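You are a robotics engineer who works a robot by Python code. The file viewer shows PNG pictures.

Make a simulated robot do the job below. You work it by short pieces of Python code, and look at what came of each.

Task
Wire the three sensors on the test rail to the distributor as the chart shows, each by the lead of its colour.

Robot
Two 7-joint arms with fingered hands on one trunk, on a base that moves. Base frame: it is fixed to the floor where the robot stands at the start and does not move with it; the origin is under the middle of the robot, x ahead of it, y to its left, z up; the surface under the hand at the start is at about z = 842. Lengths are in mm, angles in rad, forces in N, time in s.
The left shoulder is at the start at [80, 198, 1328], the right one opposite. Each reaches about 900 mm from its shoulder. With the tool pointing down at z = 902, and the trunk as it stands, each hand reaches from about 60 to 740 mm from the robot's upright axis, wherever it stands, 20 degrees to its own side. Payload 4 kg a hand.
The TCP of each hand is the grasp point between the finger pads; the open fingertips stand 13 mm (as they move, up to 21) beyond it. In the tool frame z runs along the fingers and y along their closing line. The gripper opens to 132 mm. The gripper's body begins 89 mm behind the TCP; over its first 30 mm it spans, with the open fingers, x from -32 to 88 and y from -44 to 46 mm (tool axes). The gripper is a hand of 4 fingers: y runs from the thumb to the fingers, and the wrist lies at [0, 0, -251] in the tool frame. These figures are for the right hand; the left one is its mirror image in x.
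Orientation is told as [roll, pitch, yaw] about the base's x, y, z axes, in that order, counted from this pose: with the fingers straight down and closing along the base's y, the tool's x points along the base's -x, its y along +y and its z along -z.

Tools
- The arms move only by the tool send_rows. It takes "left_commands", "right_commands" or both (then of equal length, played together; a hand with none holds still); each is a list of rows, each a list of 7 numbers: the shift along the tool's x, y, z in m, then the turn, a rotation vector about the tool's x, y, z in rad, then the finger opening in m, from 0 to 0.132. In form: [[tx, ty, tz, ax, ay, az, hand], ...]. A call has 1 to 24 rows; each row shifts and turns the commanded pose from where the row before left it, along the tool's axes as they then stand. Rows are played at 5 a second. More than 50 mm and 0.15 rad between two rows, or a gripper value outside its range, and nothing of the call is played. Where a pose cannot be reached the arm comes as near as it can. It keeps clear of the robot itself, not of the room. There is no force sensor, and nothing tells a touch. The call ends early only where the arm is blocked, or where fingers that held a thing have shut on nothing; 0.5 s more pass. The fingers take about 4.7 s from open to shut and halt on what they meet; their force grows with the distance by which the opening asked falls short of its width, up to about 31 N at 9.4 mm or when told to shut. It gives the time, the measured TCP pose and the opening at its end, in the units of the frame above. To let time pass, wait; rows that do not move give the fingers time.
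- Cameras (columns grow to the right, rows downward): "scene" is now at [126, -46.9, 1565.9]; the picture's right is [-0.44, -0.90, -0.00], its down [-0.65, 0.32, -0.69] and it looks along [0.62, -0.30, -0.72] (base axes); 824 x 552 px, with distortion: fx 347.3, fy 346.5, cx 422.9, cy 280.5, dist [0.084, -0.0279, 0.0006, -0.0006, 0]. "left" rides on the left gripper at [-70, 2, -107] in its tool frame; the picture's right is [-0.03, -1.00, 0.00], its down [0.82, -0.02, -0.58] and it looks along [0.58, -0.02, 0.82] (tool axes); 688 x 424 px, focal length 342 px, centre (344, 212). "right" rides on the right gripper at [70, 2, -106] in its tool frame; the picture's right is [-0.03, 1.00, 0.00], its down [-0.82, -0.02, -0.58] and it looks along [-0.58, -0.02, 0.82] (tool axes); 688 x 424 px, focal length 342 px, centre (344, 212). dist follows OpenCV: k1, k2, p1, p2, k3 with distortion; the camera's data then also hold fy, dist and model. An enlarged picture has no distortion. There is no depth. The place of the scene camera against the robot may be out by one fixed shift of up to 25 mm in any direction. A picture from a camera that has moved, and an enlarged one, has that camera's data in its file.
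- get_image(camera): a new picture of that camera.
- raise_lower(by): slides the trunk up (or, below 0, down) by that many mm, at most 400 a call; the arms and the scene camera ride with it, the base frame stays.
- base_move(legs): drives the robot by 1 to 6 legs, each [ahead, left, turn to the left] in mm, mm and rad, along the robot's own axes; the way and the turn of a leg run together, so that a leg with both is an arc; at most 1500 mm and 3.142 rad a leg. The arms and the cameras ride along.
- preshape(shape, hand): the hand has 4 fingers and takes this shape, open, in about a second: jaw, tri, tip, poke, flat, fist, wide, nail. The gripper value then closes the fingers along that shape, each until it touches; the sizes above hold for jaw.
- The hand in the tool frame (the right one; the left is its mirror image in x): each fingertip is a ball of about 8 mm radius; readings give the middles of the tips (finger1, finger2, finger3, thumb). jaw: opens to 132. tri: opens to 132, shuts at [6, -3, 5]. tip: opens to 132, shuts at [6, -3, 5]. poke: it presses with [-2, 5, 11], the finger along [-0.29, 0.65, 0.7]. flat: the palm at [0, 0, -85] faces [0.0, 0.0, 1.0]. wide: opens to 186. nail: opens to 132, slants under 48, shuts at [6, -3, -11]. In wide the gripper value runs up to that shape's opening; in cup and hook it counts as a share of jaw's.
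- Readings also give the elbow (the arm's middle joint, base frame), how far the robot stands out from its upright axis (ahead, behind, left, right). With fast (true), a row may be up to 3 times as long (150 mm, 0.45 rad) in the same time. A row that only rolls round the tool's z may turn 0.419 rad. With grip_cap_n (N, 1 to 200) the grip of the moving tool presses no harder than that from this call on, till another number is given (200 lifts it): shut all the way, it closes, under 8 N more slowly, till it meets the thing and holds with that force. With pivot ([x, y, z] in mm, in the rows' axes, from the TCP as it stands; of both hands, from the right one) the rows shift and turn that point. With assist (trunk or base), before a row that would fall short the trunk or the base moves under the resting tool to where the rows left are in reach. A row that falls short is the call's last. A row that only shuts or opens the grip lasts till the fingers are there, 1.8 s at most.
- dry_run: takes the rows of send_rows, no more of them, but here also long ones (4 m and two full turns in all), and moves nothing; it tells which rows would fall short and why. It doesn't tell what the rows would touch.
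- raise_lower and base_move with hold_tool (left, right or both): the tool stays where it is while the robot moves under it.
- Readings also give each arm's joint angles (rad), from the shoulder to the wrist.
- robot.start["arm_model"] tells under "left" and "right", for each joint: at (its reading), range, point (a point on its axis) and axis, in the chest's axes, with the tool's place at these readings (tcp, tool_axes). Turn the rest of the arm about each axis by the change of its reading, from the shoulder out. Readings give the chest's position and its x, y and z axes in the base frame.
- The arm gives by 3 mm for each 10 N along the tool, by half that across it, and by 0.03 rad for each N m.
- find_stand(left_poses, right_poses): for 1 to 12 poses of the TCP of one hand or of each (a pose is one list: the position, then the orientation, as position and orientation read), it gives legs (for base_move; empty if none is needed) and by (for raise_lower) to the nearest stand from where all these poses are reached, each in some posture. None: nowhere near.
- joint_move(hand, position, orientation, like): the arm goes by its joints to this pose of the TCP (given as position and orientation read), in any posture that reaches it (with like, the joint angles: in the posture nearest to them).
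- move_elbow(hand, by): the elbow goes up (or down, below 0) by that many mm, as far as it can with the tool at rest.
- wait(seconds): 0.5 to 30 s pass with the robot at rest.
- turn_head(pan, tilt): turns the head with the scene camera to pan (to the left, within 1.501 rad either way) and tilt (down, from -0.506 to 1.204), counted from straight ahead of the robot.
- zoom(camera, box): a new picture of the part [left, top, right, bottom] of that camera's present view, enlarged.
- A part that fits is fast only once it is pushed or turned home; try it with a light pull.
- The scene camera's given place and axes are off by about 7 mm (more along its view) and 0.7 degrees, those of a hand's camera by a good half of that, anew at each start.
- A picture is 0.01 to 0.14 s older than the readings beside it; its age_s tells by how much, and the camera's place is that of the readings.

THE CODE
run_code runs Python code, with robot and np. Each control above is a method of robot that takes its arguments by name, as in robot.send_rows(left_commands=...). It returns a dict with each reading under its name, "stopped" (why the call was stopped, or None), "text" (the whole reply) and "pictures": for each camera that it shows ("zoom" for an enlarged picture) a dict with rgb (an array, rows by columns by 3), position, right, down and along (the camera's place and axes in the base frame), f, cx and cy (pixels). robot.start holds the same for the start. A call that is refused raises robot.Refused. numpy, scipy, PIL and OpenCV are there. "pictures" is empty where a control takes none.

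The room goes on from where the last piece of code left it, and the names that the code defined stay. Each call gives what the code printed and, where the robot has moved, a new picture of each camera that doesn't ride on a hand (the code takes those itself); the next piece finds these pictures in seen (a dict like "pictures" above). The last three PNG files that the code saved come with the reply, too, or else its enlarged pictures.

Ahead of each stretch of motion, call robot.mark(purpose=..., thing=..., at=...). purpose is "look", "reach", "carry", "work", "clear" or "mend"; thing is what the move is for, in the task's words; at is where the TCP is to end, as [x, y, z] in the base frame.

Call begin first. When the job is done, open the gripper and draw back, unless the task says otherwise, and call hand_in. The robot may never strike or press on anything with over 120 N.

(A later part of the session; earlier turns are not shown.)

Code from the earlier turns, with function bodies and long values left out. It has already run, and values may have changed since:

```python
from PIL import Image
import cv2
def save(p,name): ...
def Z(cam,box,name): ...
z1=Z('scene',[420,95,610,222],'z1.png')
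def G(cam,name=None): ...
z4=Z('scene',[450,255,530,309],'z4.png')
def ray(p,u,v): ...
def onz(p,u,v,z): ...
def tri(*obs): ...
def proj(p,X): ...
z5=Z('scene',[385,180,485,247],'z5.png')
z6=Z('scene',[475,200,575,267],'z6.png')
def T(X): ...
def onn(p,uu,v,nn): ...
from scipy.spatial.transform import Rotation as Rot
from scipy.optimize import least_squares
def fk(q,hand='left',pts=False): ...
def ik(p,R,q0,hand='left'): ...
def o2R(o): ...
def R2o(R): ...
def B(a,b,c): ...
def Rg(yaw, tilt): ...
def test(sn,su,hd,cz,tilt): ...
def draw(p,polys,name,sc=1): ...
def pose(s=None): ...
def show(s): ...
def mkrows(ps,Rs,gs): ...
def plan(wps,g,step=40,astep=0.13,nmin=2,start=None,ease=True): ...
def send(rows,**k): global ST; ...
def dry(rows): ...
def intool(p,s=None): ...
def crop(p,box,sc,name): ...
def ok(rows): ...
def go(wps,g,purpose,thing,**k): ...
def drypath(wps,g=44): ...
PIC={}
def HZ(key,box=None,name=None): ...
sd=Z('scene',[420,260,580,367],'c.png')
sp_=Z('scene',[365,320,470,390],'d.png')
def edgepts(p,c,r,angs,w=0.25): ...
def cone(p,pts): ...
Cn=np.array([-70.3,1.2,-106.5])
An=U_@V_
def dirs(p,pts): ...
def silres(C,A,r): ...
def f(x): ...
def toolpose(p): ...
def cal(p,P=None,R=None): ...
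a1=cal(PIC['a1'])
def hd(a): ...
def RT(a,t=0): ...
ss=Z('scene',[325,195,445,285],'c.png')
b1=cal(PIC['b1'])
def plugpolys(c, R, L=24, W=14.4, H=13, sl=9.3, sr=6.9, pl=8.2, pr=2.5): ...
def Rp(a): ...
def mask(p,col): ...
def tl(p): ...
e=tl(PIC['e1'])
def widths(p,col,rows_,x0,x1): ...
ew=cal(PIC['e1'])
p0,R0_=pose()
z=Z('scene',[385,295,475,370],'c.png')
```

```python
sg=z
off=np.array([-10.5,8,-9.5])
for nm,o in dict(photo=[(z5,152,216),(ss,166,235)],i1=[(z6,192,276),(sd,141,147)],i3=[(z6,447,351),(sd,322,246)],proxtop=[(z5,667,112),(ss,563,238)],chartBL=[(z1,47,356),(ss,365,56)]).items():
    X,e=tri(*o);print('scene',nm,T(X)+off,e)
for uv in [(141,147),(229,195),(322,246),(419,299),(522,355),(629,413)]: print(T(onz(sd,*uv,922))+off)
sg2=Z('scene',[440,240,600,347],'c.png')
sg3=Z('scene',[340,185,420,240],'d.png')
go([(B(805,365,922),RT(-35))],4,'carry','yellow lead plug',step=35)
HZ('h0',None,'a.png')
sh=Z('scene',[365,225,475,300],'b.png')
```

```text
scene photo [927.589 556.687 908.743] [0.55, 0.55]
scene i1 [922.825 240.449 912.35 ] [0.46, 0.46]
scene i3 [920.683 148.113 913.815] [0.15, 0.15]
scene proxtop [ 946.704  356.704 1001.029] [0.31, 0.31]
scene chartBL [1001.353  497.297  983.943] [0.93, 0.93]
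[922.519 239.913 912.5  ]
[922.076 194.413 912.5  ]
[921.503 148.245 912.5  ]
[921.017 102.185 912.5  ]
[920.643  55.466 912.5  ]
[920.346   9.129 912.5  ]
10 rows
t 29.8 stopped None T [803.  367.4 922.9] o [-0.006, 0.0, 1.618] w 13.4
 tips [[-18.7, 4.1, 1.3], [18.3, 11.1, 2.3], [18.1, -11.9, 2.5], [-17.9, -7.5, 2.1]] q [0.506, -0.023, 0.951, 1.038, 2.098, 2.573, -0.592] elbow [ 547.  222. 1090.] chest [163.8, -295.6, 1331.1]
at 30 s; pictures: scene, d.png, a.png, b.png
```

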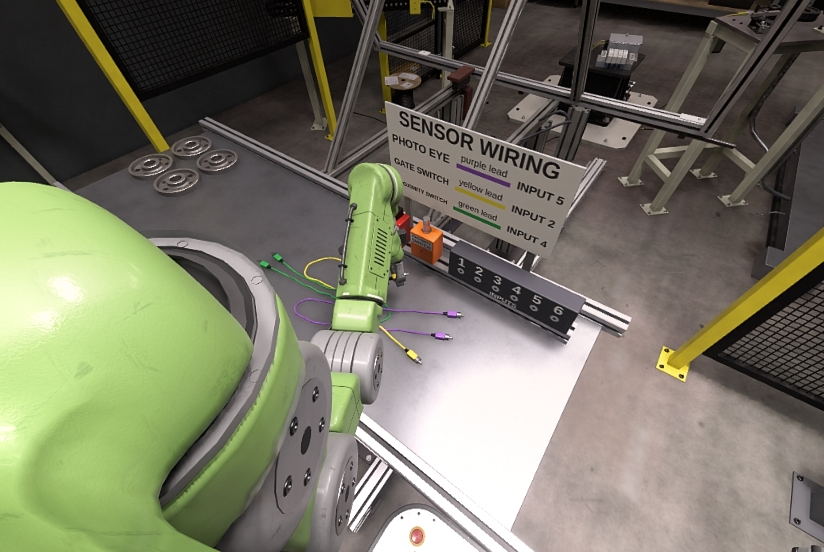

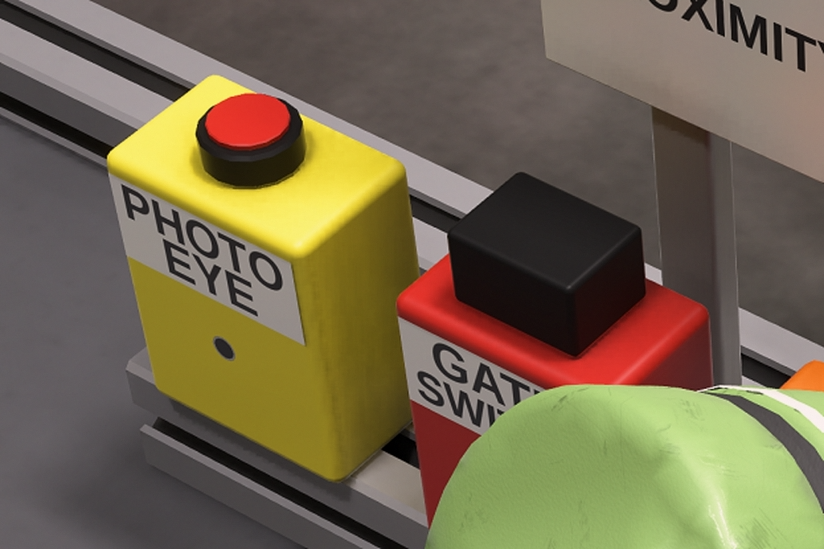

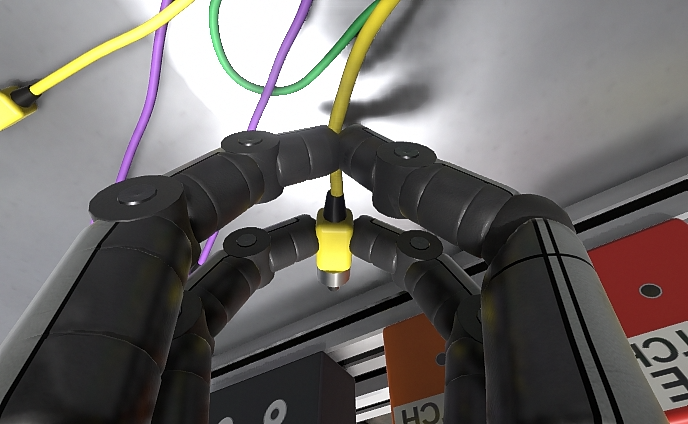

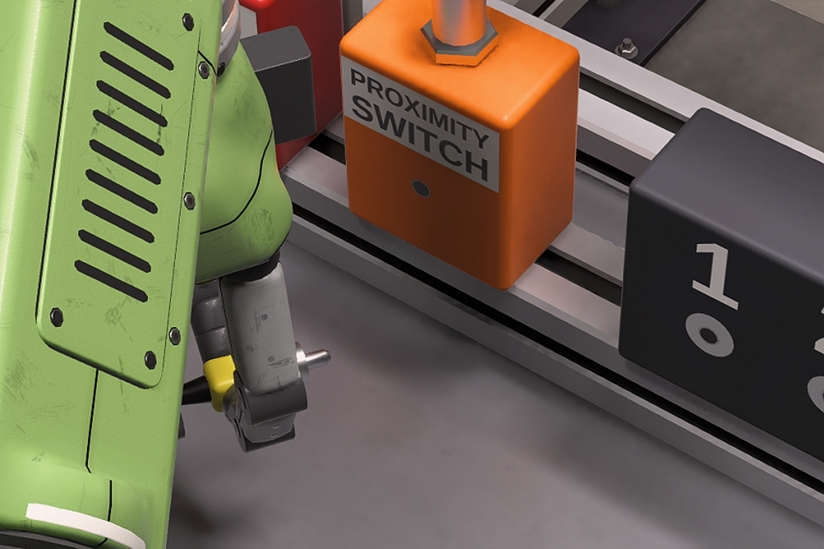

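```python
HZ('h1',[573,250,688,330],'c.png');HZ('h2',[200,350,320,424],'d.png');HZ('h3',[265,180,405,300],'e.png')
print(T(onz(cal(PIC['h0']),651,291,910)),T(onz(cal(PIC['h0']),275,412,910)))
go([(B(842,457,916),RT(-0.7))],4,'carry','yellow lead plug',step=35)
HZ('i0',None,'a.png');HZ('i1',[255,250,415,390],'b.png')
si=Z('scene',[350,205,460,280],'c.png')
```

```text
[935.931 457.531 910.   ] [925.722 234.957 910.   ]
6 rows
t 31.4 stopped None T [843.7 455.2 913.3] o [0.004, -0.004, 2.215] w 13.4
 tips [[-18.7, 4.1, 1.3], [18.3, 11.1, 2.3], [18.1, -11.9, 2.5], [-17.9, -7.5, 2.1]] q [0.62, 0.422, 0.543, 0.908, 2.238, 2.393, 0.03] elbow [ 594.  282. 1110.] chest [164.2, -296.3, 1328.8]
at 33 s; pictures: scene, a.png, b.png, c.png
```

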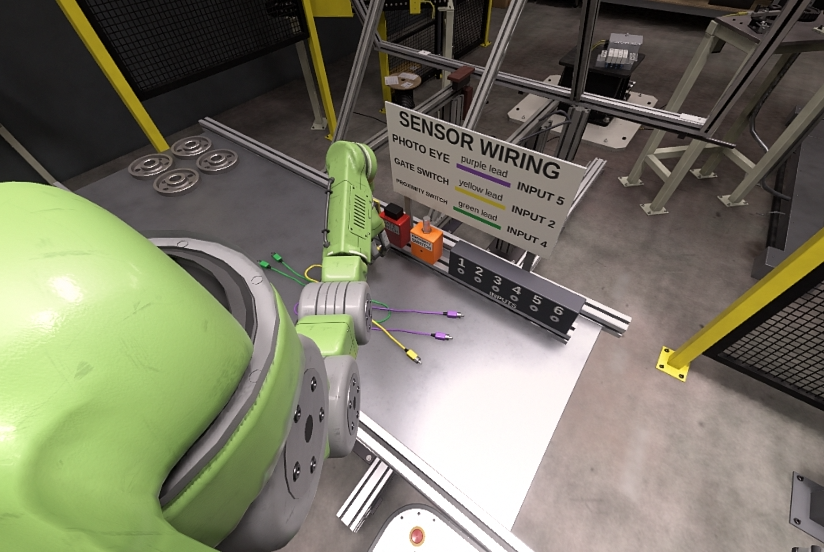

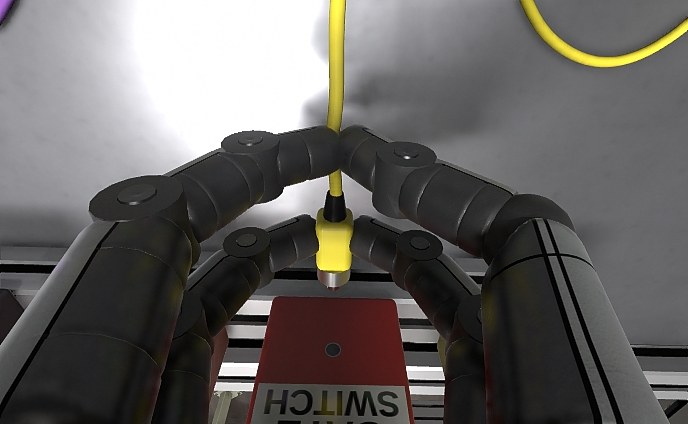

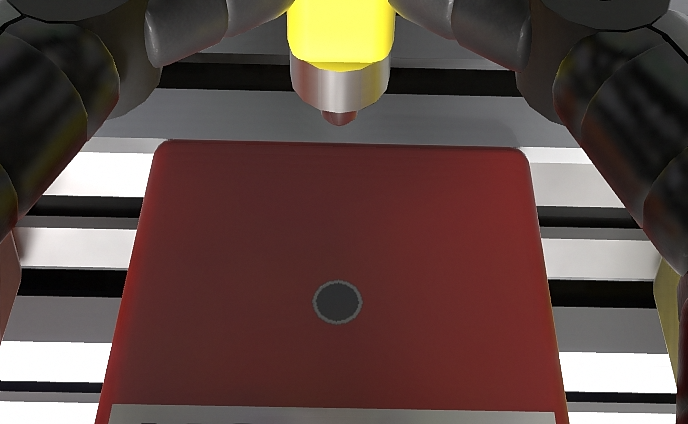

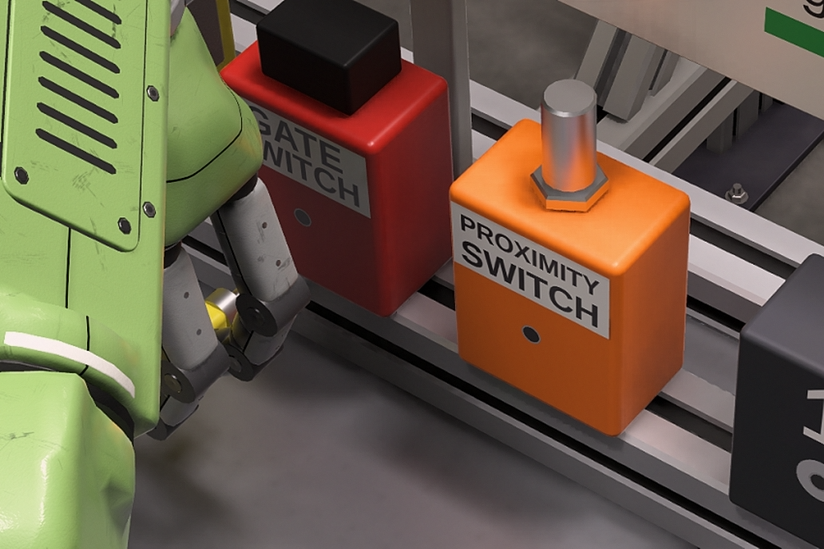

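```python
for k in('h0','h1','h2','h3','i0','i1'): print(k,T(toolpose(PIC[k])[0]),R2o(toolpose(PIC[k])[1]))
HZ('i2',[255,250,415,390]);HZ('i3',[285,185,385,300])
for k in('i2','i3'): print(k,T(toolpose(PIC[k])[0]),R2o(toolpose(PIC[k])[1]))
def mont(ps,name,cols=2):
    ims=[np.asarray(p['rgb']).astype(np.uint8) for p in ps];H=max(i.shape[0] for i in ims);W=max(i.shape[1] for i in ims)
    H=int(np.ceil(H/100)*100);W=int(np.ceil(W/100)*100)
    o=np.zeros((H*((len(ims)+cols-1)//cols),W*cols,3),np.uint8)
    for k,i in enumerate(ims): o[k//cols*H:k//cols*H+i.shape[0],k%cols*W:k%cols*W+i.shape[1]]=i
    Image.fromarray(o).save(name)
mont([PIC[k] for k in('h1','h2','h3','i3')],'a.png')
save(sg2,'b.png')
si2=Z('scene',[350,205,460,280]);print([T(s['position']) for s in(sg,sg2,sg3,sh,si,si2)],[s['along'] for s in(sg,sg2,sg3,sh,si,si2)])
```

```text
h0 [803.838 365.891 921.793] [-0.005 -0.002  1.618]
h1 [803.838 365.891 921.793] [-0.005 -0.002  1.618]
h2 [803.838 365.891 921.793] [-0.005 -0.002  1.618]
h3 [803.838 365.891 921.793] [-0.005 -0.002  1.618]
i0 [843.079 455.409 913.467] [ 0.003 -0.003  2.211]
i1 [843.164 455.466 913.383] [ 0.003 -0.003  2.211]
i2 [843.096 455.377 913.378] [ 0.003 -0.003  2.211]
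i3 [843.096 455.377 913.378] [ 0.003 -0.003  2.211]
Traceback (most recent call last):
  File "code35", line 12, in <module>
    si2=Z('scene',[350,205,460,280]);print([T(s['position']) for s in(sg,sg2,sg3,sh,si,si2)],[s['along'] for s in(sg,sg2,sg3,sh,si,si2)])
TypeError: Z() missing 1 required positional argument: 'name'
at 33 s; pictures: a.png, b.png
```

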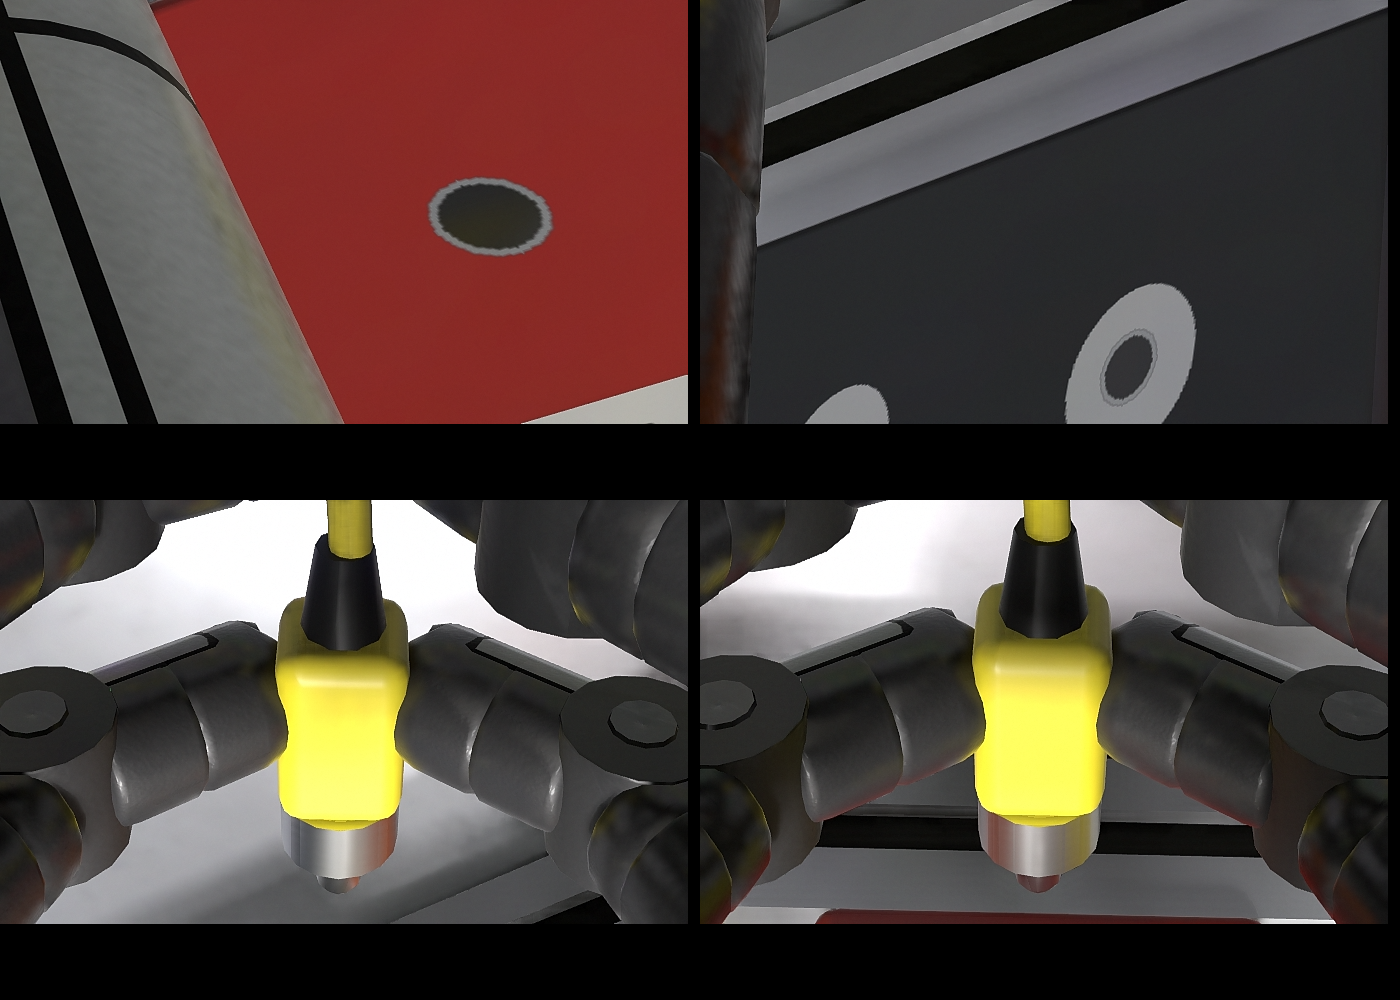

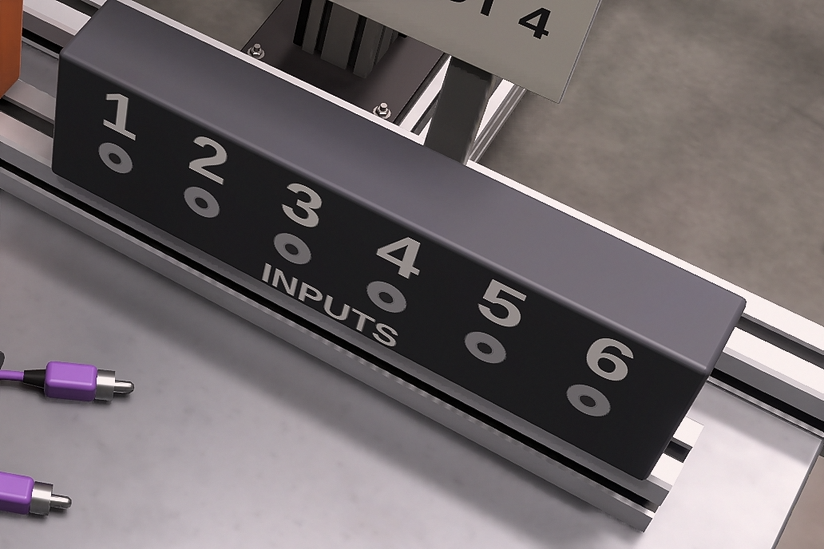

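```python
def Z(cam,box,name=None):
    p=robot.zoom(camera=cam,box=box)['pictures']['zoom']
    if name: save(p,name)
    return p
OBS=[]  # (kind, group, pic, point, u, v); points starting with '@' ride with the tool
def oh(g,key,**pts):
    for k,v in pts.items(): OBS.append(('h',g,PIC[key],k.replace('H_','@'),*v))
def os_(g,p,kind='s',**pts):
    for k,v in pts.items(): OBS.append((kind,g,p,k.replace('H_','@'),*v))
oh('a','a1',Y1p=(298,278),Y1r=(293,60),P2r=(517,187),Y2r=(75,110));oh('a','a2',in1=(639,236))
oh('b','b1',Y1p=(333,353),Y1r=(334,66),P2r=(622,236))
oh('c','c1',Y2r=(165,96),Y2p=(184,339))
oh('d','d0',P2r=(315,211))
oh('e','e1',Y1p=(305,380),Y1r=(301,172))
oh('g','g1',H_p1=(331,355),H_r1=(334,169))
oh('h','h1',gate=(490.5,216.5));oh('h','h2',in1=(429,367));oh('h','h3',H_p1=(338,372),H_r1=(349,49))
oh('i','i1',gate=(337.5,302));oh('i','i3',H_p1=(340,370),H_r1=(347,34))
os_('a',sd,in1=(141,147),in2=(229,195),in3=(322,246),in4=(419,299),in5=(522,355),in6=(629,413))
os_('a',sp_,Y1p=(369,400),Y1r=(242,285),P2r=(409,243),Y2p=(300,532),Y2r=(169,411))
os_('b',ss,photo=(166,235))
os_('g',sg,H_p1=(412,342),H_r1=(292,240));os_('g',sg2,in1=(115,157),in2=(201,202),in3=(292,249),in4=(386,297),in5=(485,347),in6=(588,400));os_('g',sg3,photo=(224,348))
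os_('h',sh,H_p1=(324,357),prox=(421,188),in1=(709,335))
os_('i',si,gate=(303,217),prox=(531,335))
os_('0',z5,'s0',photo=(152,216),gate=(381,283),prox=(624,354));os_('0',z6,'s0',in1=(192,276),in2=(317,313),in3=(447,351))
os_('0',z4,'s0',Y1p=(355,398),Y1r=(193,323),P2r=(346,270),Y2p=(326,510),Y2r=(160,432))
SOCK=['photo','gate','prox']+['in%d'%i for i in range(1,7)]
BAX={}
def BA(verbose=True):
    global FIT
    V={'hc':6,'s':6,'s0':6,'r':1,'line':3};HP={};init={}
    for k,g,p,pt,uu,vv in OBS:
        V[(k[0],g)]=6;V[pt]=3
        if k=='h': HP[g]=toolpose(p)
        if pt not in init: init[pt]=np.array([25,0,5.]) if pt[0]=='@' else onz(p,uu,vv,912 if pt in SOCK else 850)
    init['r']=[8.];init['line']=[925,0.01,912]
    idx={};i=0
    for k,m in V.items(): idx[k]=slice(i,i+m);i+=m
    x0=np.zeros(i)
    for k in V:
        if k in BAX: x0[idx[k]]=BAX[k]
        elif k in init: x0[idx[k]]=init[k]
    rv=lambda v:cv2.Rodrigues(np.array(v,float))[0]
    def hp(x,g):
        d=x[idx[('h',g)]];return HP[g][0]+d[:3],rv(d[3:])@HP[g][1]
    def f(x):
        hc=x[idx['hc']];C=Cn+hc[:3];A=An@rv(hc[3:]).T;res=[];H={g:hp(x,g) for g in HP};SC={}
        for k,g,p,pt,uu,vv in OBS:
            X=x[idx[pt]]
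            if k=='h':
                if pt[0]!='@': X=H[g][1].T@(X-H[g][0])
                c=A@(X-C)
            else:
                if pt[0]=='@': X=H[g][0]+H[g][1]@X
                if (k,g) not in SC:
                    d=x[idx[k]]+x[idx[('s',g)]];SC[k,g]=(d[:3],rv(d[3:]))
                c=np.array([p['right'],p['down'],p['along']])@SC[k,g][1].T@(X-p['position']-SC[k,g][0])
            sg_=0.15 if (pt in SOCK and k=='h') else 0.3
            res+=[(c[0]-(uu+.5-p['cx'])/p['f']*c[2])/sg_,(c[1]-(vv+.5-p['cy'])/p['f']*c[2])/sg_]
        res=[np.array(res),silres(C,A,x[idx['r']][0])/2.0,(x[idx['r']]-8)/.3,hc[:3]/7,hc[3:]/.007]
        for k in('s','s0'): res+=[x[idx[k]][:3]/15,x[idx[k]][3:]/.012]
        for k in V:
            if isinstance(k,tuple):
                w=3 if k[1] in 'abcd' else 1
                res+=[x[idx[k]][:3]/(.6*w),x[idx[k]][3:]/.0015]
        l=x[idx['line']]
        for k in SOCK:
            t=T(x[idx[k]]);res.append([(t[0]-l[0]-l[1]*(t[1]-300))/LW,(t[2]-l[2])/LW])
        return np.concatenate(res)
    s=least_squares(f,x0,loss='soft_l1',f_scale=2,x_scale='jac',max_nfev=25);x=s.x
    for k in V: BAX[k]=x[idx[k]].copy()
    FIT={g:hp(x,g) for g in HP}
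    if verbose:
        print('hc',BAX['hc'],'s',BAX['s'],'line',BAX['line'],'rms',np.std(s.fun[:2*len(OBS)]))
        for k in V:
            if k in SOCK or k in('Y1p','Y1r'): print(k,T(BAX[k]))
            elif isinstance(k,str) and k[0]=='@': print(k,BAX[k])
        print({g:T(BAX['h',g][:3]).round(1).tolist() for g in HP})
        r_=np.abs(s.fun[:2*len(OBS)]).reshape(-1,2).max(1);print([(OBS[i][0],OBS[i][1],OBS[i][3],r_[i].round(1)) for i in np.argsort(-r_)[:4]])
LW=3;BA();P,R=FIT['i'];print('gate in tool',R.T@(BAX['gate']-P))
LW=.2;BA();P,R=FIT['i'];print('gate in tool',R.T@(BAX['gate']-P))
```

```text
hc [ 2.659 -2.584  2.289  0.004  0.002 -0.011] s [-1.638  2.77   1.261  0.004  0.001  0.001] line [935.491   0.009 909.017] rms 4.039022752300312
Y1p [742.636 205.373 850.835]
Y1r [749.592 254.625 851.234]
in1 [928.573 236.654 916.778]
@p1 [51.767 -1.586  4.673]
@r1 [ 8.973 -1.138 16.336]
gate [938.879 458.683 911.711]
in2 [934.617 193.115 908.551]
in3 [933.943 145.774 908.524]
in4 [933.803  99.107 907.272]
in5 [933.997  51.492 906.561]
in6 [933.795   3.925 906.176]
photo [936.769 557.652 910.268]
prox [937.486 356.97  908.234]
{'a': [1.4, -1.9, -0.1], 'b': [2.1, -0.8, 0.7], 'c': [1.0, -1.3, 1.4], 'd': [2.8, -1.2, 0.3], 'e': [1.8, -2.0, 0.8], 'g': [2.0, 1.7, 1.5], 'h': [4.0, -2.3, -2.8], 'i': [-0.6, 3.1, -0.5]}
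[('s', 'g', '@r1', np.float64(36.7)), ('s', 'g', '@p1', np.float64(14.2)), ('s0', '0', 'gate', np.float64(10.4)), ('s0', '0', 'in1', np.float64(5.4))]
gate in tool [96.396 -1.958  0.842]
hc [ 4.951 -3.832  8.001 -0.    -0.     0.003] s [ -8.349   8.366 -13.295   0.01   -0.014  -0.005] line [923.275   0.026 915.041] rms 0.4544500873746031
Y1p [740.209 207.973 846.939]
Y1r [747.665 256.649 847.766]
in1 [921.733 238.507 915.093]
@p1 [49.602 -0.679  6.924]
@r1 [ 0.091 -1.145  4.906]
gate [927.379 454.802 915.077]
in2 [920.448 192.618 915.035]
in3 [919.182 146.279 915.005]
in4 [917.983 100.42  915.011]
in5 [916.824  54.134 915.056]
in6 [915.62    8.153 915.057]
photo [929.987 555.329 915.043]
prox [924.65  354.242 914.991]
{'a': [0.2, 0.6, 0.7], 'b': [0.6, 1.6, 0.3], 'c': [-0.7, 1.3, 0.6], 'd': [0.5, 0.4, -0.4], 'e': [-0.1, -0.2, 0.2], 'g': [0.1, -0.1, -0.0], 'h': [0.1, -0.3, -0.1], 'i': [-0.1, 0.2, -0.2]}
[('h', 'b', 'P2r', np.float64(1.7)), ('h', 'a', 'P2r', np.float64(1.5)), ('s0', '0', 'Y1p', np.float64(1.4)), ('s0', '0', 'Y2r', np.float64(1.2))]
gate in tool [84.409 -0.73  -2.187]
at 33 s; pictures: none, as the robot has not moved
```

```python
LW=.5;BA();P,R=FIT['i'];print('gate in tool',R.T@(BAX['gate']-P))
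CC=Cn+BAX['hc'][:3];CA=An@Rot.from_rotvec(BAX['hc'][3:]).as_matrix().T
i1=cal(PIC['i1'])
for a_,b_,z_ in [((175,140),(510,147),883),((112,404),(555,412),932)]:
    d=T(onz(i1,*b_,z_))-T(onz(i1,*a_,z_));print('edge',d,np.degrees(np.arctan(d[0]/d[1])))
AX=-1.3
Rt=RT(AX-0.5,2.0);pin=BAX['@p1']
pt=BAX['gate']-hd(AX)*(2.6+6)-Rt@pin
print(T(pt),T(P))
assert np.linalg.norm(pt-P)<35
go([(pt,Rt)],4,'carry','yellow lead plug to the gate switch',step=12,start=(P,R))
import time;time.sleep(0.6)
HZ('j0',None,'a.png');HZ('j1',[275,240,395,330],'b.png')
sj=Z('scene',[350,205,460,280],'c.png')
print(T(toolpose(PIC['j1'])[0]),R2o(toolpose(PIC['j1'])[1]),R2o(Rt))
```

```text
hc [ 4.949 -3.805  8.011  0.    -0.     0.003] s [ -8.348   7.975 -13.136   0.01   -0.014  -0.005] line [923.254   0.026 915.023] rms 0.4498975085838045
Y1p [740.195 207.954 846.908]
Y1r [747.649 256.64  847.735]
in1 [921.771 238.488 915.073]
@p1 [49.621 -0.677  6.942]
@r1 [ 0.104 -1.141  4.923]
gate [927.371 454.801 915.101]
in2 [920.443 192.592 914.994]
in3 [919.128 146.243 914.969]
in4 [917.939 100.387 914.965]
in5 [916.823  54.099 915.057]
in6 [915.635   8.121 915.046]
photo [929.938 555.328 915.057]
prox [924.6   354.233 914.944]
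{'a': [0.2, 0.6, 0.8], 'b': [0.6, 1.6, 0.3], 'c': [-0.7, 1.3, 0.6], 'd': [0.5, 0.4, -0.4], 'e': [-0.1, -0.1, 0.2], 'g': [0.1, -0.1, -0.0], 'h': [0.1, -0.3, -0.1], 'i': [-0.1, 0.2, -0.2]}
[('h', 'b', 'P2r', np.float64(1.7)), ('h', 'a', 'P2r', np.float64(1.5)), ('s0', '0', 'Y1p', np.float64(1.4)), ('s0', '0', 'Y2r', np.float64(1.2))]
gate in tool [84.394 -0.731 -2.199]
edge [ 1.302 61.869  0.   ] 1.2059426325900928
edge [ 1.396 64.883  0.   ] 1.232529686461874
[868.944 455.885 920.307] [842.971 455.584 913.176]
3 rows
t 33.8 stopped None T [869.5 456.1 920.6] o [0.001, 0.036, 2.208] w 12.6
 tips [[-19.1, 3.5, 0.7], [18.3, 11.1, 2.3], [18.1, -11.9, 2.5], [-19.7, -7.7, 2.9]] q [0.602, 0.504, 0.475, 0.885, 2.311, 2.321, 0.096] elbow [ 610.  285. 1119.] chest [164.1, -296.3, 1328.8]
[870.829 456.092 918.738] [0.001 0.035 2.206] [0.    0.035 2.197]
at 34 s; pictures: scene, a.png, b.png, c.png
```

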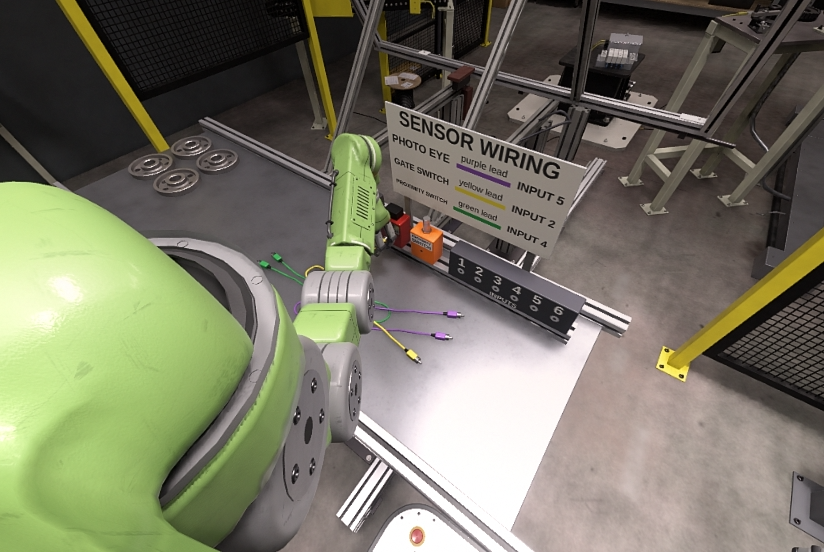

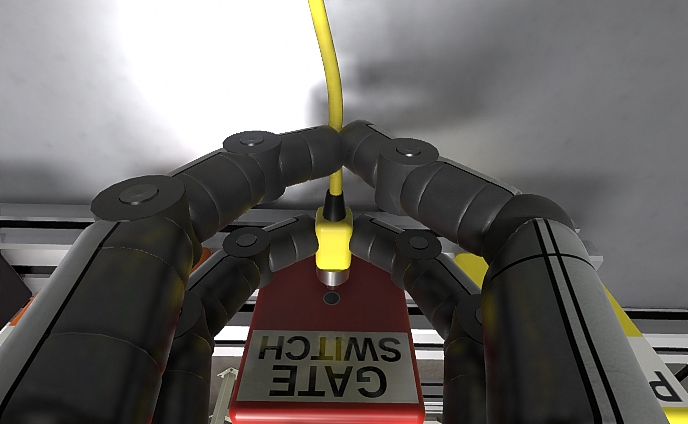

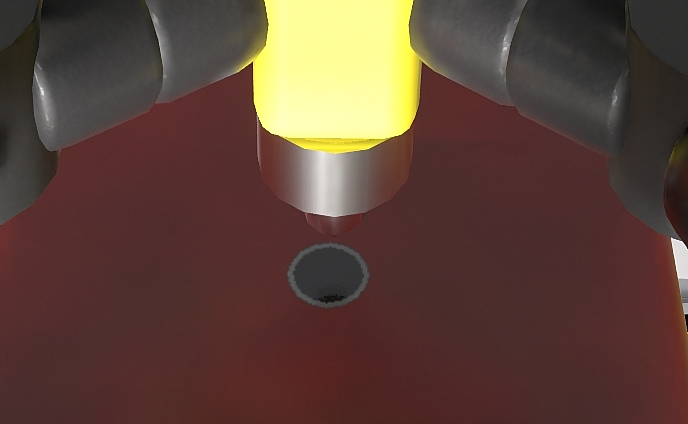

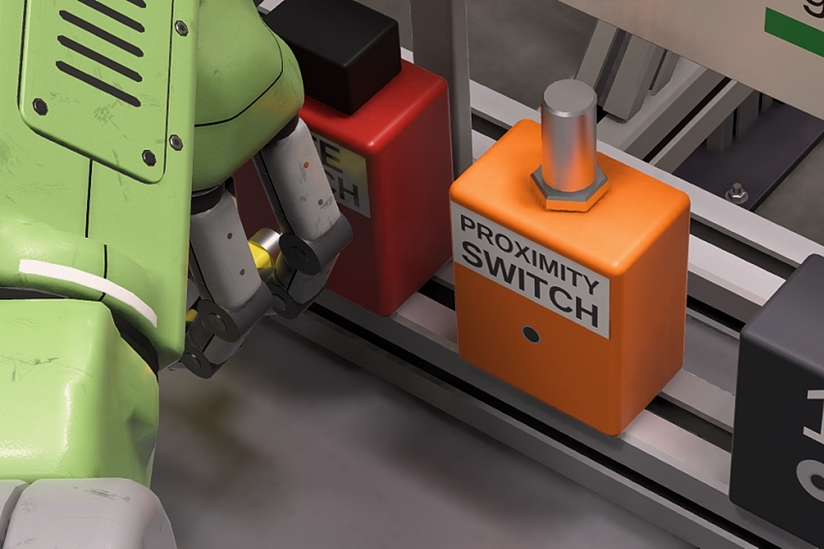

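```python
HZ('j3',[285,185,385,300]);mont([PIC['i3'],PIC['j3']],'a.png')
oh('j','j1',gate=(328.5,275));os_('j',sj,prox=(531,335))
BA(False);P,R=FIT['j'];print(T(P),'gate',T(BAX['gate']),'in tool',R.T@(BAX['gate']-P),'pin',T(P+R@BAX['@p1']))
CC=Cn+BAX['hc'][:3];CA=An@Rot.from_rotvec(BAX['hc'][3:]).as_matrix().T
print(proj(tl(PIC['j1']),BAX['@p1']),proj(tl(PIC['j3']),BAX['@p1']),proj(tl(PIC['j3']),BAX['@r1']))
def scal(p,g=None):
    d=BAX['s']+(BAX['s',g] if g else 0);Rr=Rot.from_rotvec(d[3:]).as_matrix();q=dict(p);q['position']=p['position']+d[:3]
    for k in('right','down','along'):q[k]=Rr@p[k]
    q['cx']=p['cx']-.5;q['cy']=p['cy']-.5
    return q
def plugPR(pin,rel):
    d=(pin-rel)/np.linalg.norm(pin-rel);y=np.cross([0,0,1],d);y/=np.linalg.norm(y)
    return plugpolys(pin-27.1*d,np.c_[d,y,np.cross(d,y)],L=23.8,W=14,H=14,sl=8.5,sr=7.1,pl=9.3,pr=2.6)
sj2=Z('scene',[365,220,410,250])
draw(scal(sj2,'j'),plugPR(P+R@BAX['@p1'],P+R@BAX['@r1']),'b.png')
draw(tl(PIC['j3']),plugPR(BAX['@p1'],BAX['@r1']),'c.png',2)
for k,g,w in(('j1','j',80.5),('i1','i',48.5)):
    c=cal(PIC[k],*FIT[g]);print('ring dia',w/c['f']*((BAX['gate']-c['position'])@c['along']))
```

```text
[870.785 456.192 918.678] gate [927.374 454.717 915.154] in tool [56.449  0.17   5.511] pin [920.595 455.71  913.511]
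[338.071 214.874] [339.27  370.772] [346.751  32.971]
ring dia 7.747758677195151
ring dia 7.721443792854556
at 34 s; pictures: a.png, b.png, c.png
```

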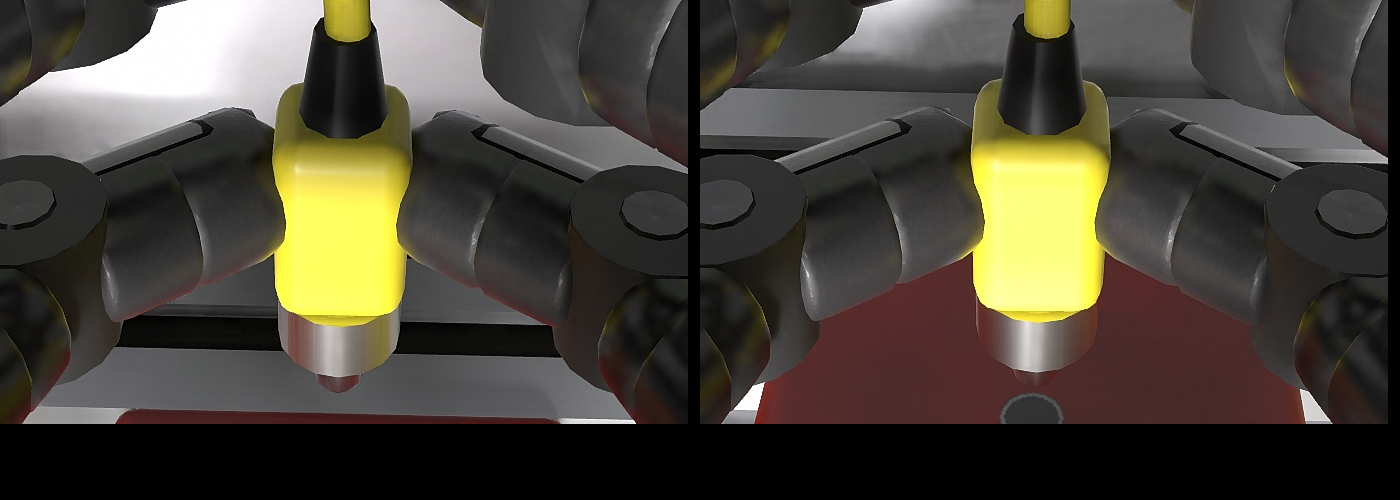

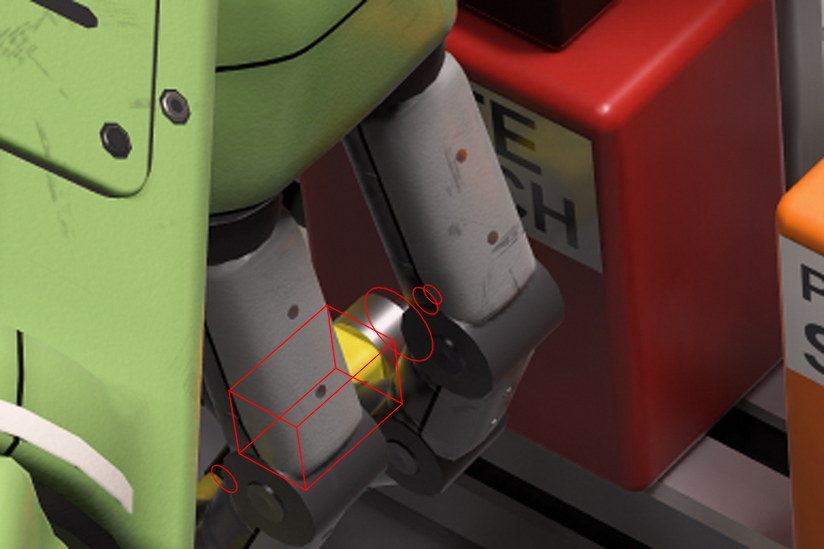

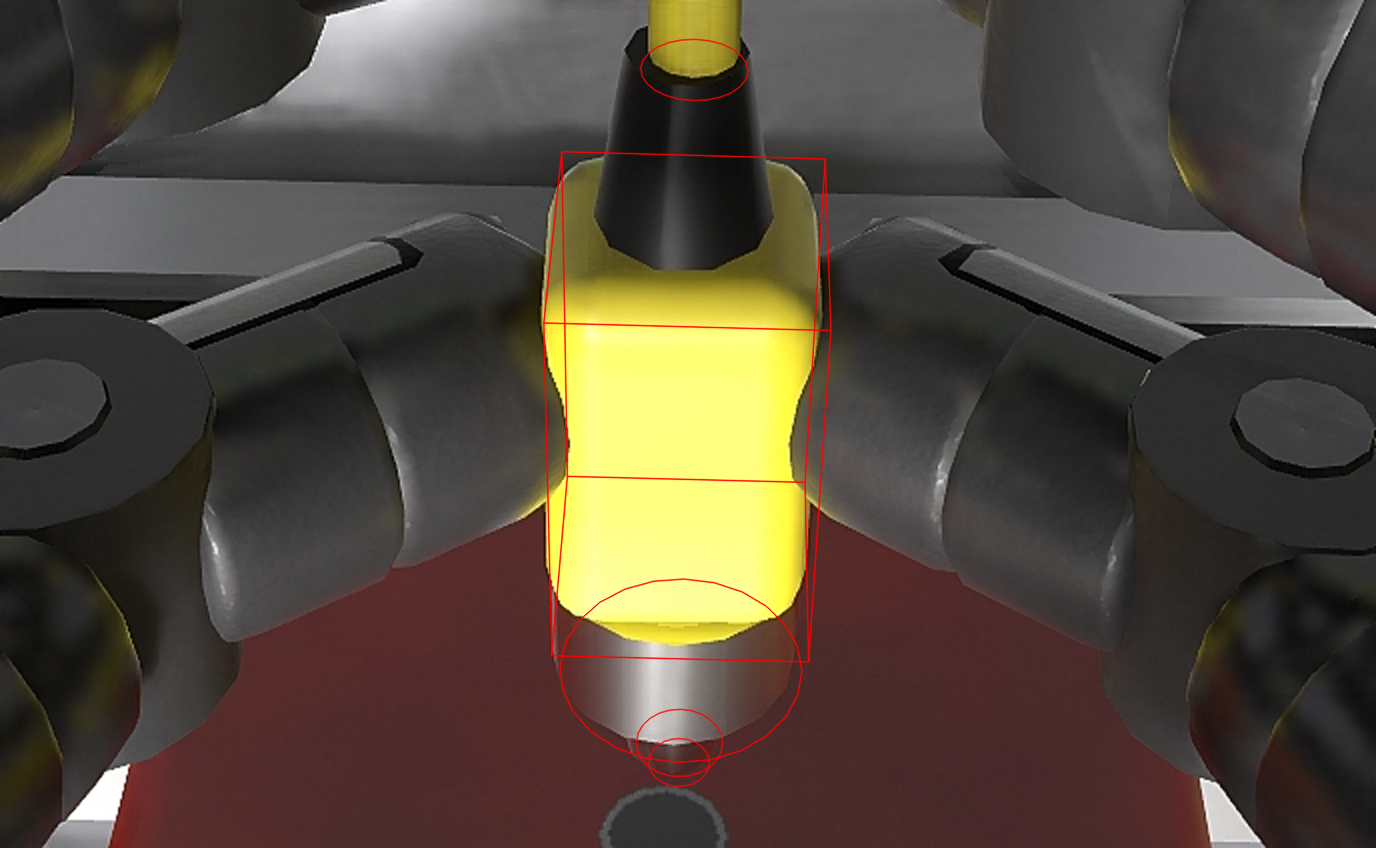

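```python
def rel(ds,g,**k):
    # ds: list of (ahead along the socket axis, left, up) in mm
    R=pose()[1];a=hd(AX);l=np.cross([0,0,1],a)
    gs=g if isinstance(g,list) else [g]*len(ds)
    return send([[*map(float,R.T@(d[0]*a+d[1]*l+np.array([0,0,d[2]]))/1000),0,0,0,gg/1000] for d,gg in zip(ds,gs)],**k)
def sockin(p,uv,name):
    # socket in the tool frame: its ray, cut at the known depth
    P,R=toolpose(p);o,d=ray(tl(p),*uv);X=R.T@(BAX[name]-P);return o+d*((X-o)@d)
robot.mark(purpose='work',thing='yellow plug into the gate switch',at=[float(v) for v in B(885,455,921.5)])
rel([(1.5,-0.4,2.0),(2,0,0)],4)
HZ('k1',[275,240,395,330],'b.png');HZ('k3',[285,185,385,300],'a.png')
print(T(toolpose(PIC['k1'])[0]))
```

```text
t 35.1 stopped None T [873.4 455.7 921.4] o [0.001, 0.036, 2.208] w 11.3
 tips [[-19.1, 3.5, 0.7], [18.3, 11.1, 2.3], [17.9, -12.3, 4.5], [-19.7, -7.7, 2.9]] q [0.597, 0.52, 0.466, 0.876, 2.313, 2.318, 0.103] elbow [ 612.  284. 1122.] chest [164.2, -296.5, 1328.8]
[873.336 453.914 922.738]
at 35 s; pictures: scene, b.png, a.png
```

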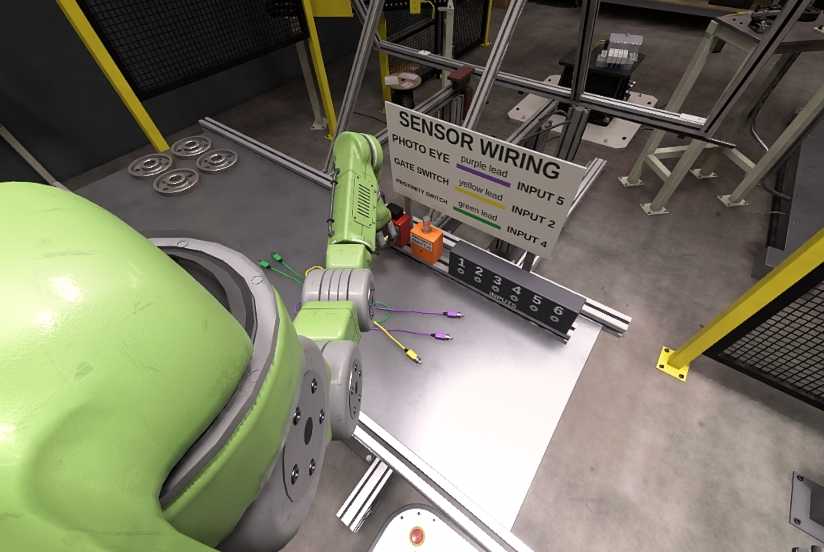

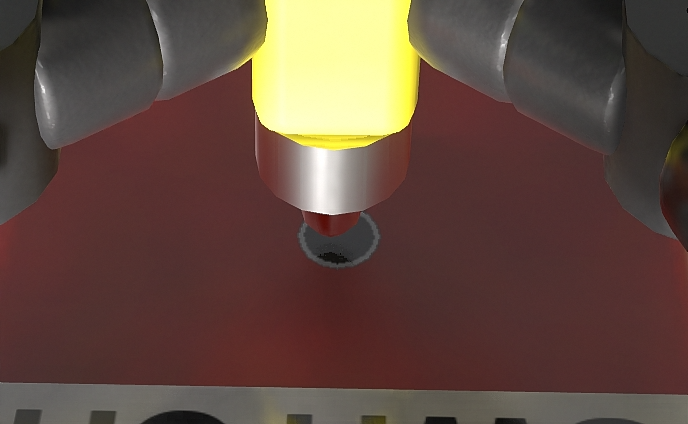

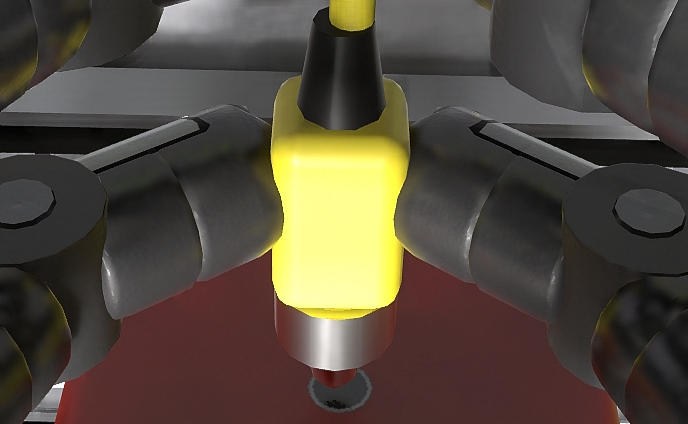

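```python
rel([(1,0.8,-0.3),(3,0,0),(3,0,0),(3,0,0)],4)
HZ('l1',[275,240,395,330],'b.png');HZ('l3',[285,185,385,300],'a.png')
print(T(toolpose(PIC['l1'])[0]))
z=Z('scene',[365,215,420,252],'c.png')
```

```text
t 36.5 stopped None T [880.3 457.2 921. ] o [0.001, 0.033, 2.209] w 10.4
 tips [[-19.1, 3.5, 0.7], [18.6, 11.3, 3.5], [17.9, -12.3, 4.5], [-20.2, -9.7, 3.3]] q [0.588, 0.567, 0.428, 0.845, 2.334, 2.283, 0.133] elbow [ 620.  285. 1127.] chest [162.9, -293.3, 1330.1]
[881.225 455.908 920.709]
at 37 s; pictures: scene, b.png, a.png, c.png
```

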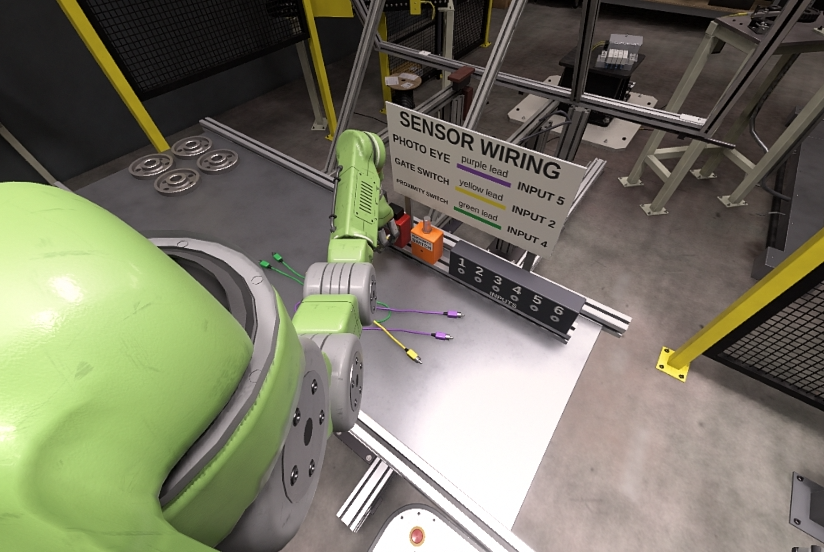

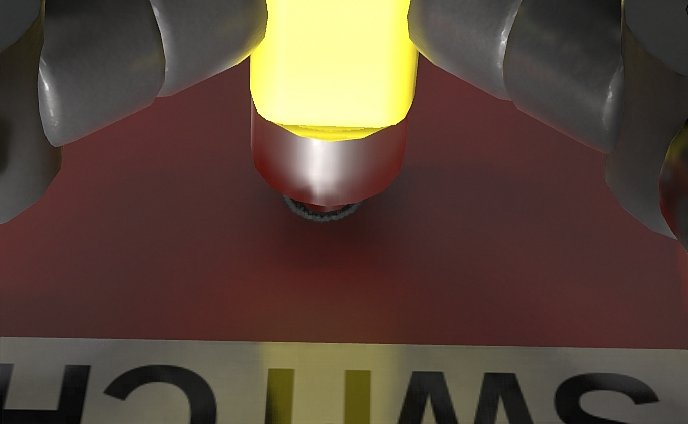

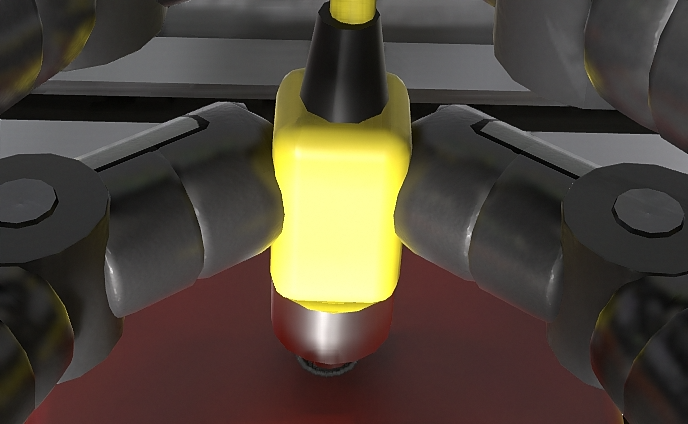

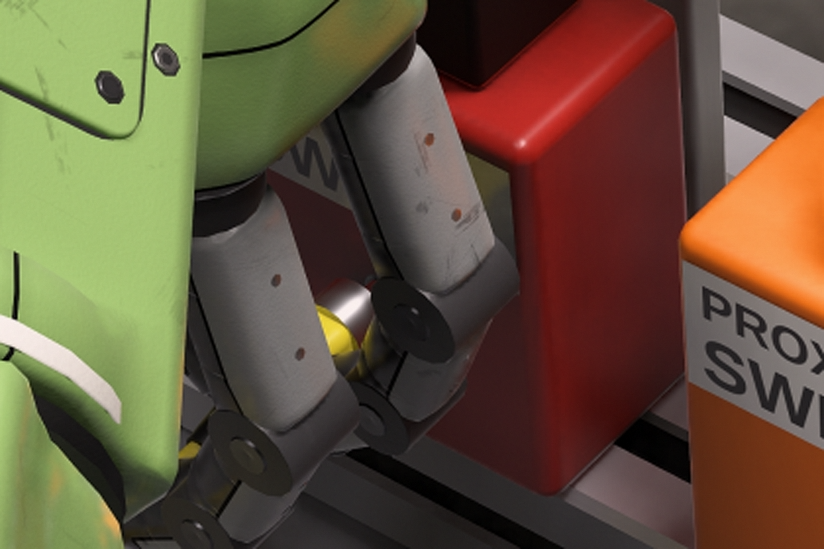

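```python
rel([(2,-0.4,0),(2.5,0,0),(2,0,0)],4)
HZ('m1',[275,240,395,330],'b.png');HZ('m3',[285,185,385,300],'a.png')
print(T(toolpose(PIC['m1'])[0]))
z=Z('scene',[365,215,420,252],'c.png')
```

```text
t 37.6 stopped None T [885.6 455.3 922.6] o [0.001, 0.031, 2.209] w 9.1
 tips [[-18.1, 2.2, 2.2], [18.6, 11.3, 3.5], [17.9, -12.3, 4.5], [-20.3, -8.8, 4.3]] q [0.581, 0.597, 0.405, 0.826, 2.346, 2.264, 0.154] elbow [ 622.  290. 1133.] chest [162.6, -293.0, 1330.1]
[886.692 455.969 921.73 ]
at 38 s; pictures: scene, b.png, a.png, c.png
```

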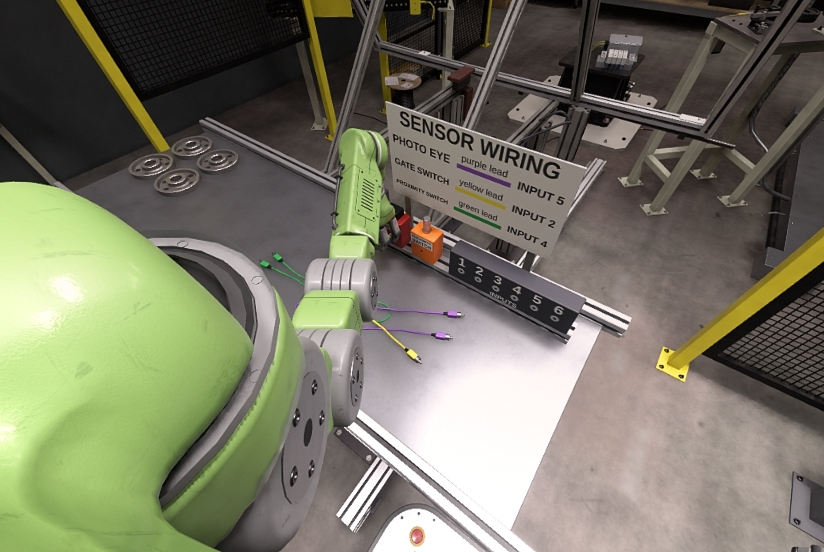

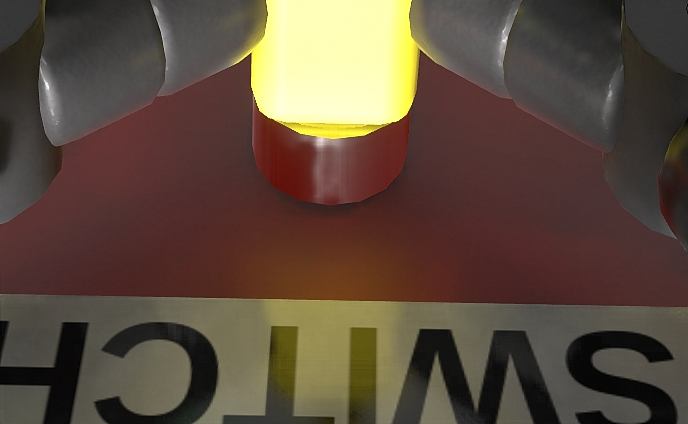

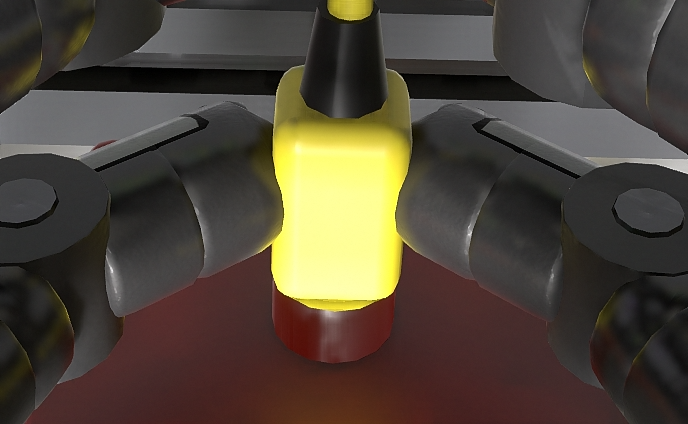

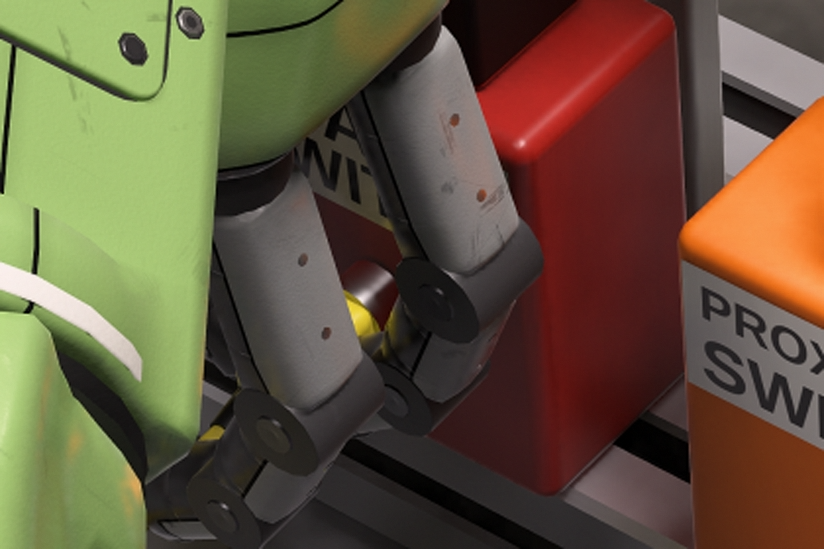

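```python
rel([(1.5,0,0),(1.5,0,0)],4)
HZ('n1',[275,240,395,330],'b.png')
print(T(toolpose(PIC['n1'])[0]))
z=Z('scene',[365,215,420,252],'c.png')
```

```text
t 38.5 stopped None T [886.1 455.1 923. ] o [0.003, 0.031, 2.21] w 8.5
 tips [[-18.1, 4.2, 2.8], [18.6, 11.3, 3.5], [17.9, -12.3, 4.5], [-20.3, -8.8, 4.3]] q [0.579, 0.607, 0.396, 0.817, 2.349, 2.257, 0.161] elbow [ 626.  289. 1132.] chest [161.9, -292.5, 1329.6]
[888.838 455.379 922.04 ]
at 39 s; pictures: scene, b.png, c.png
```

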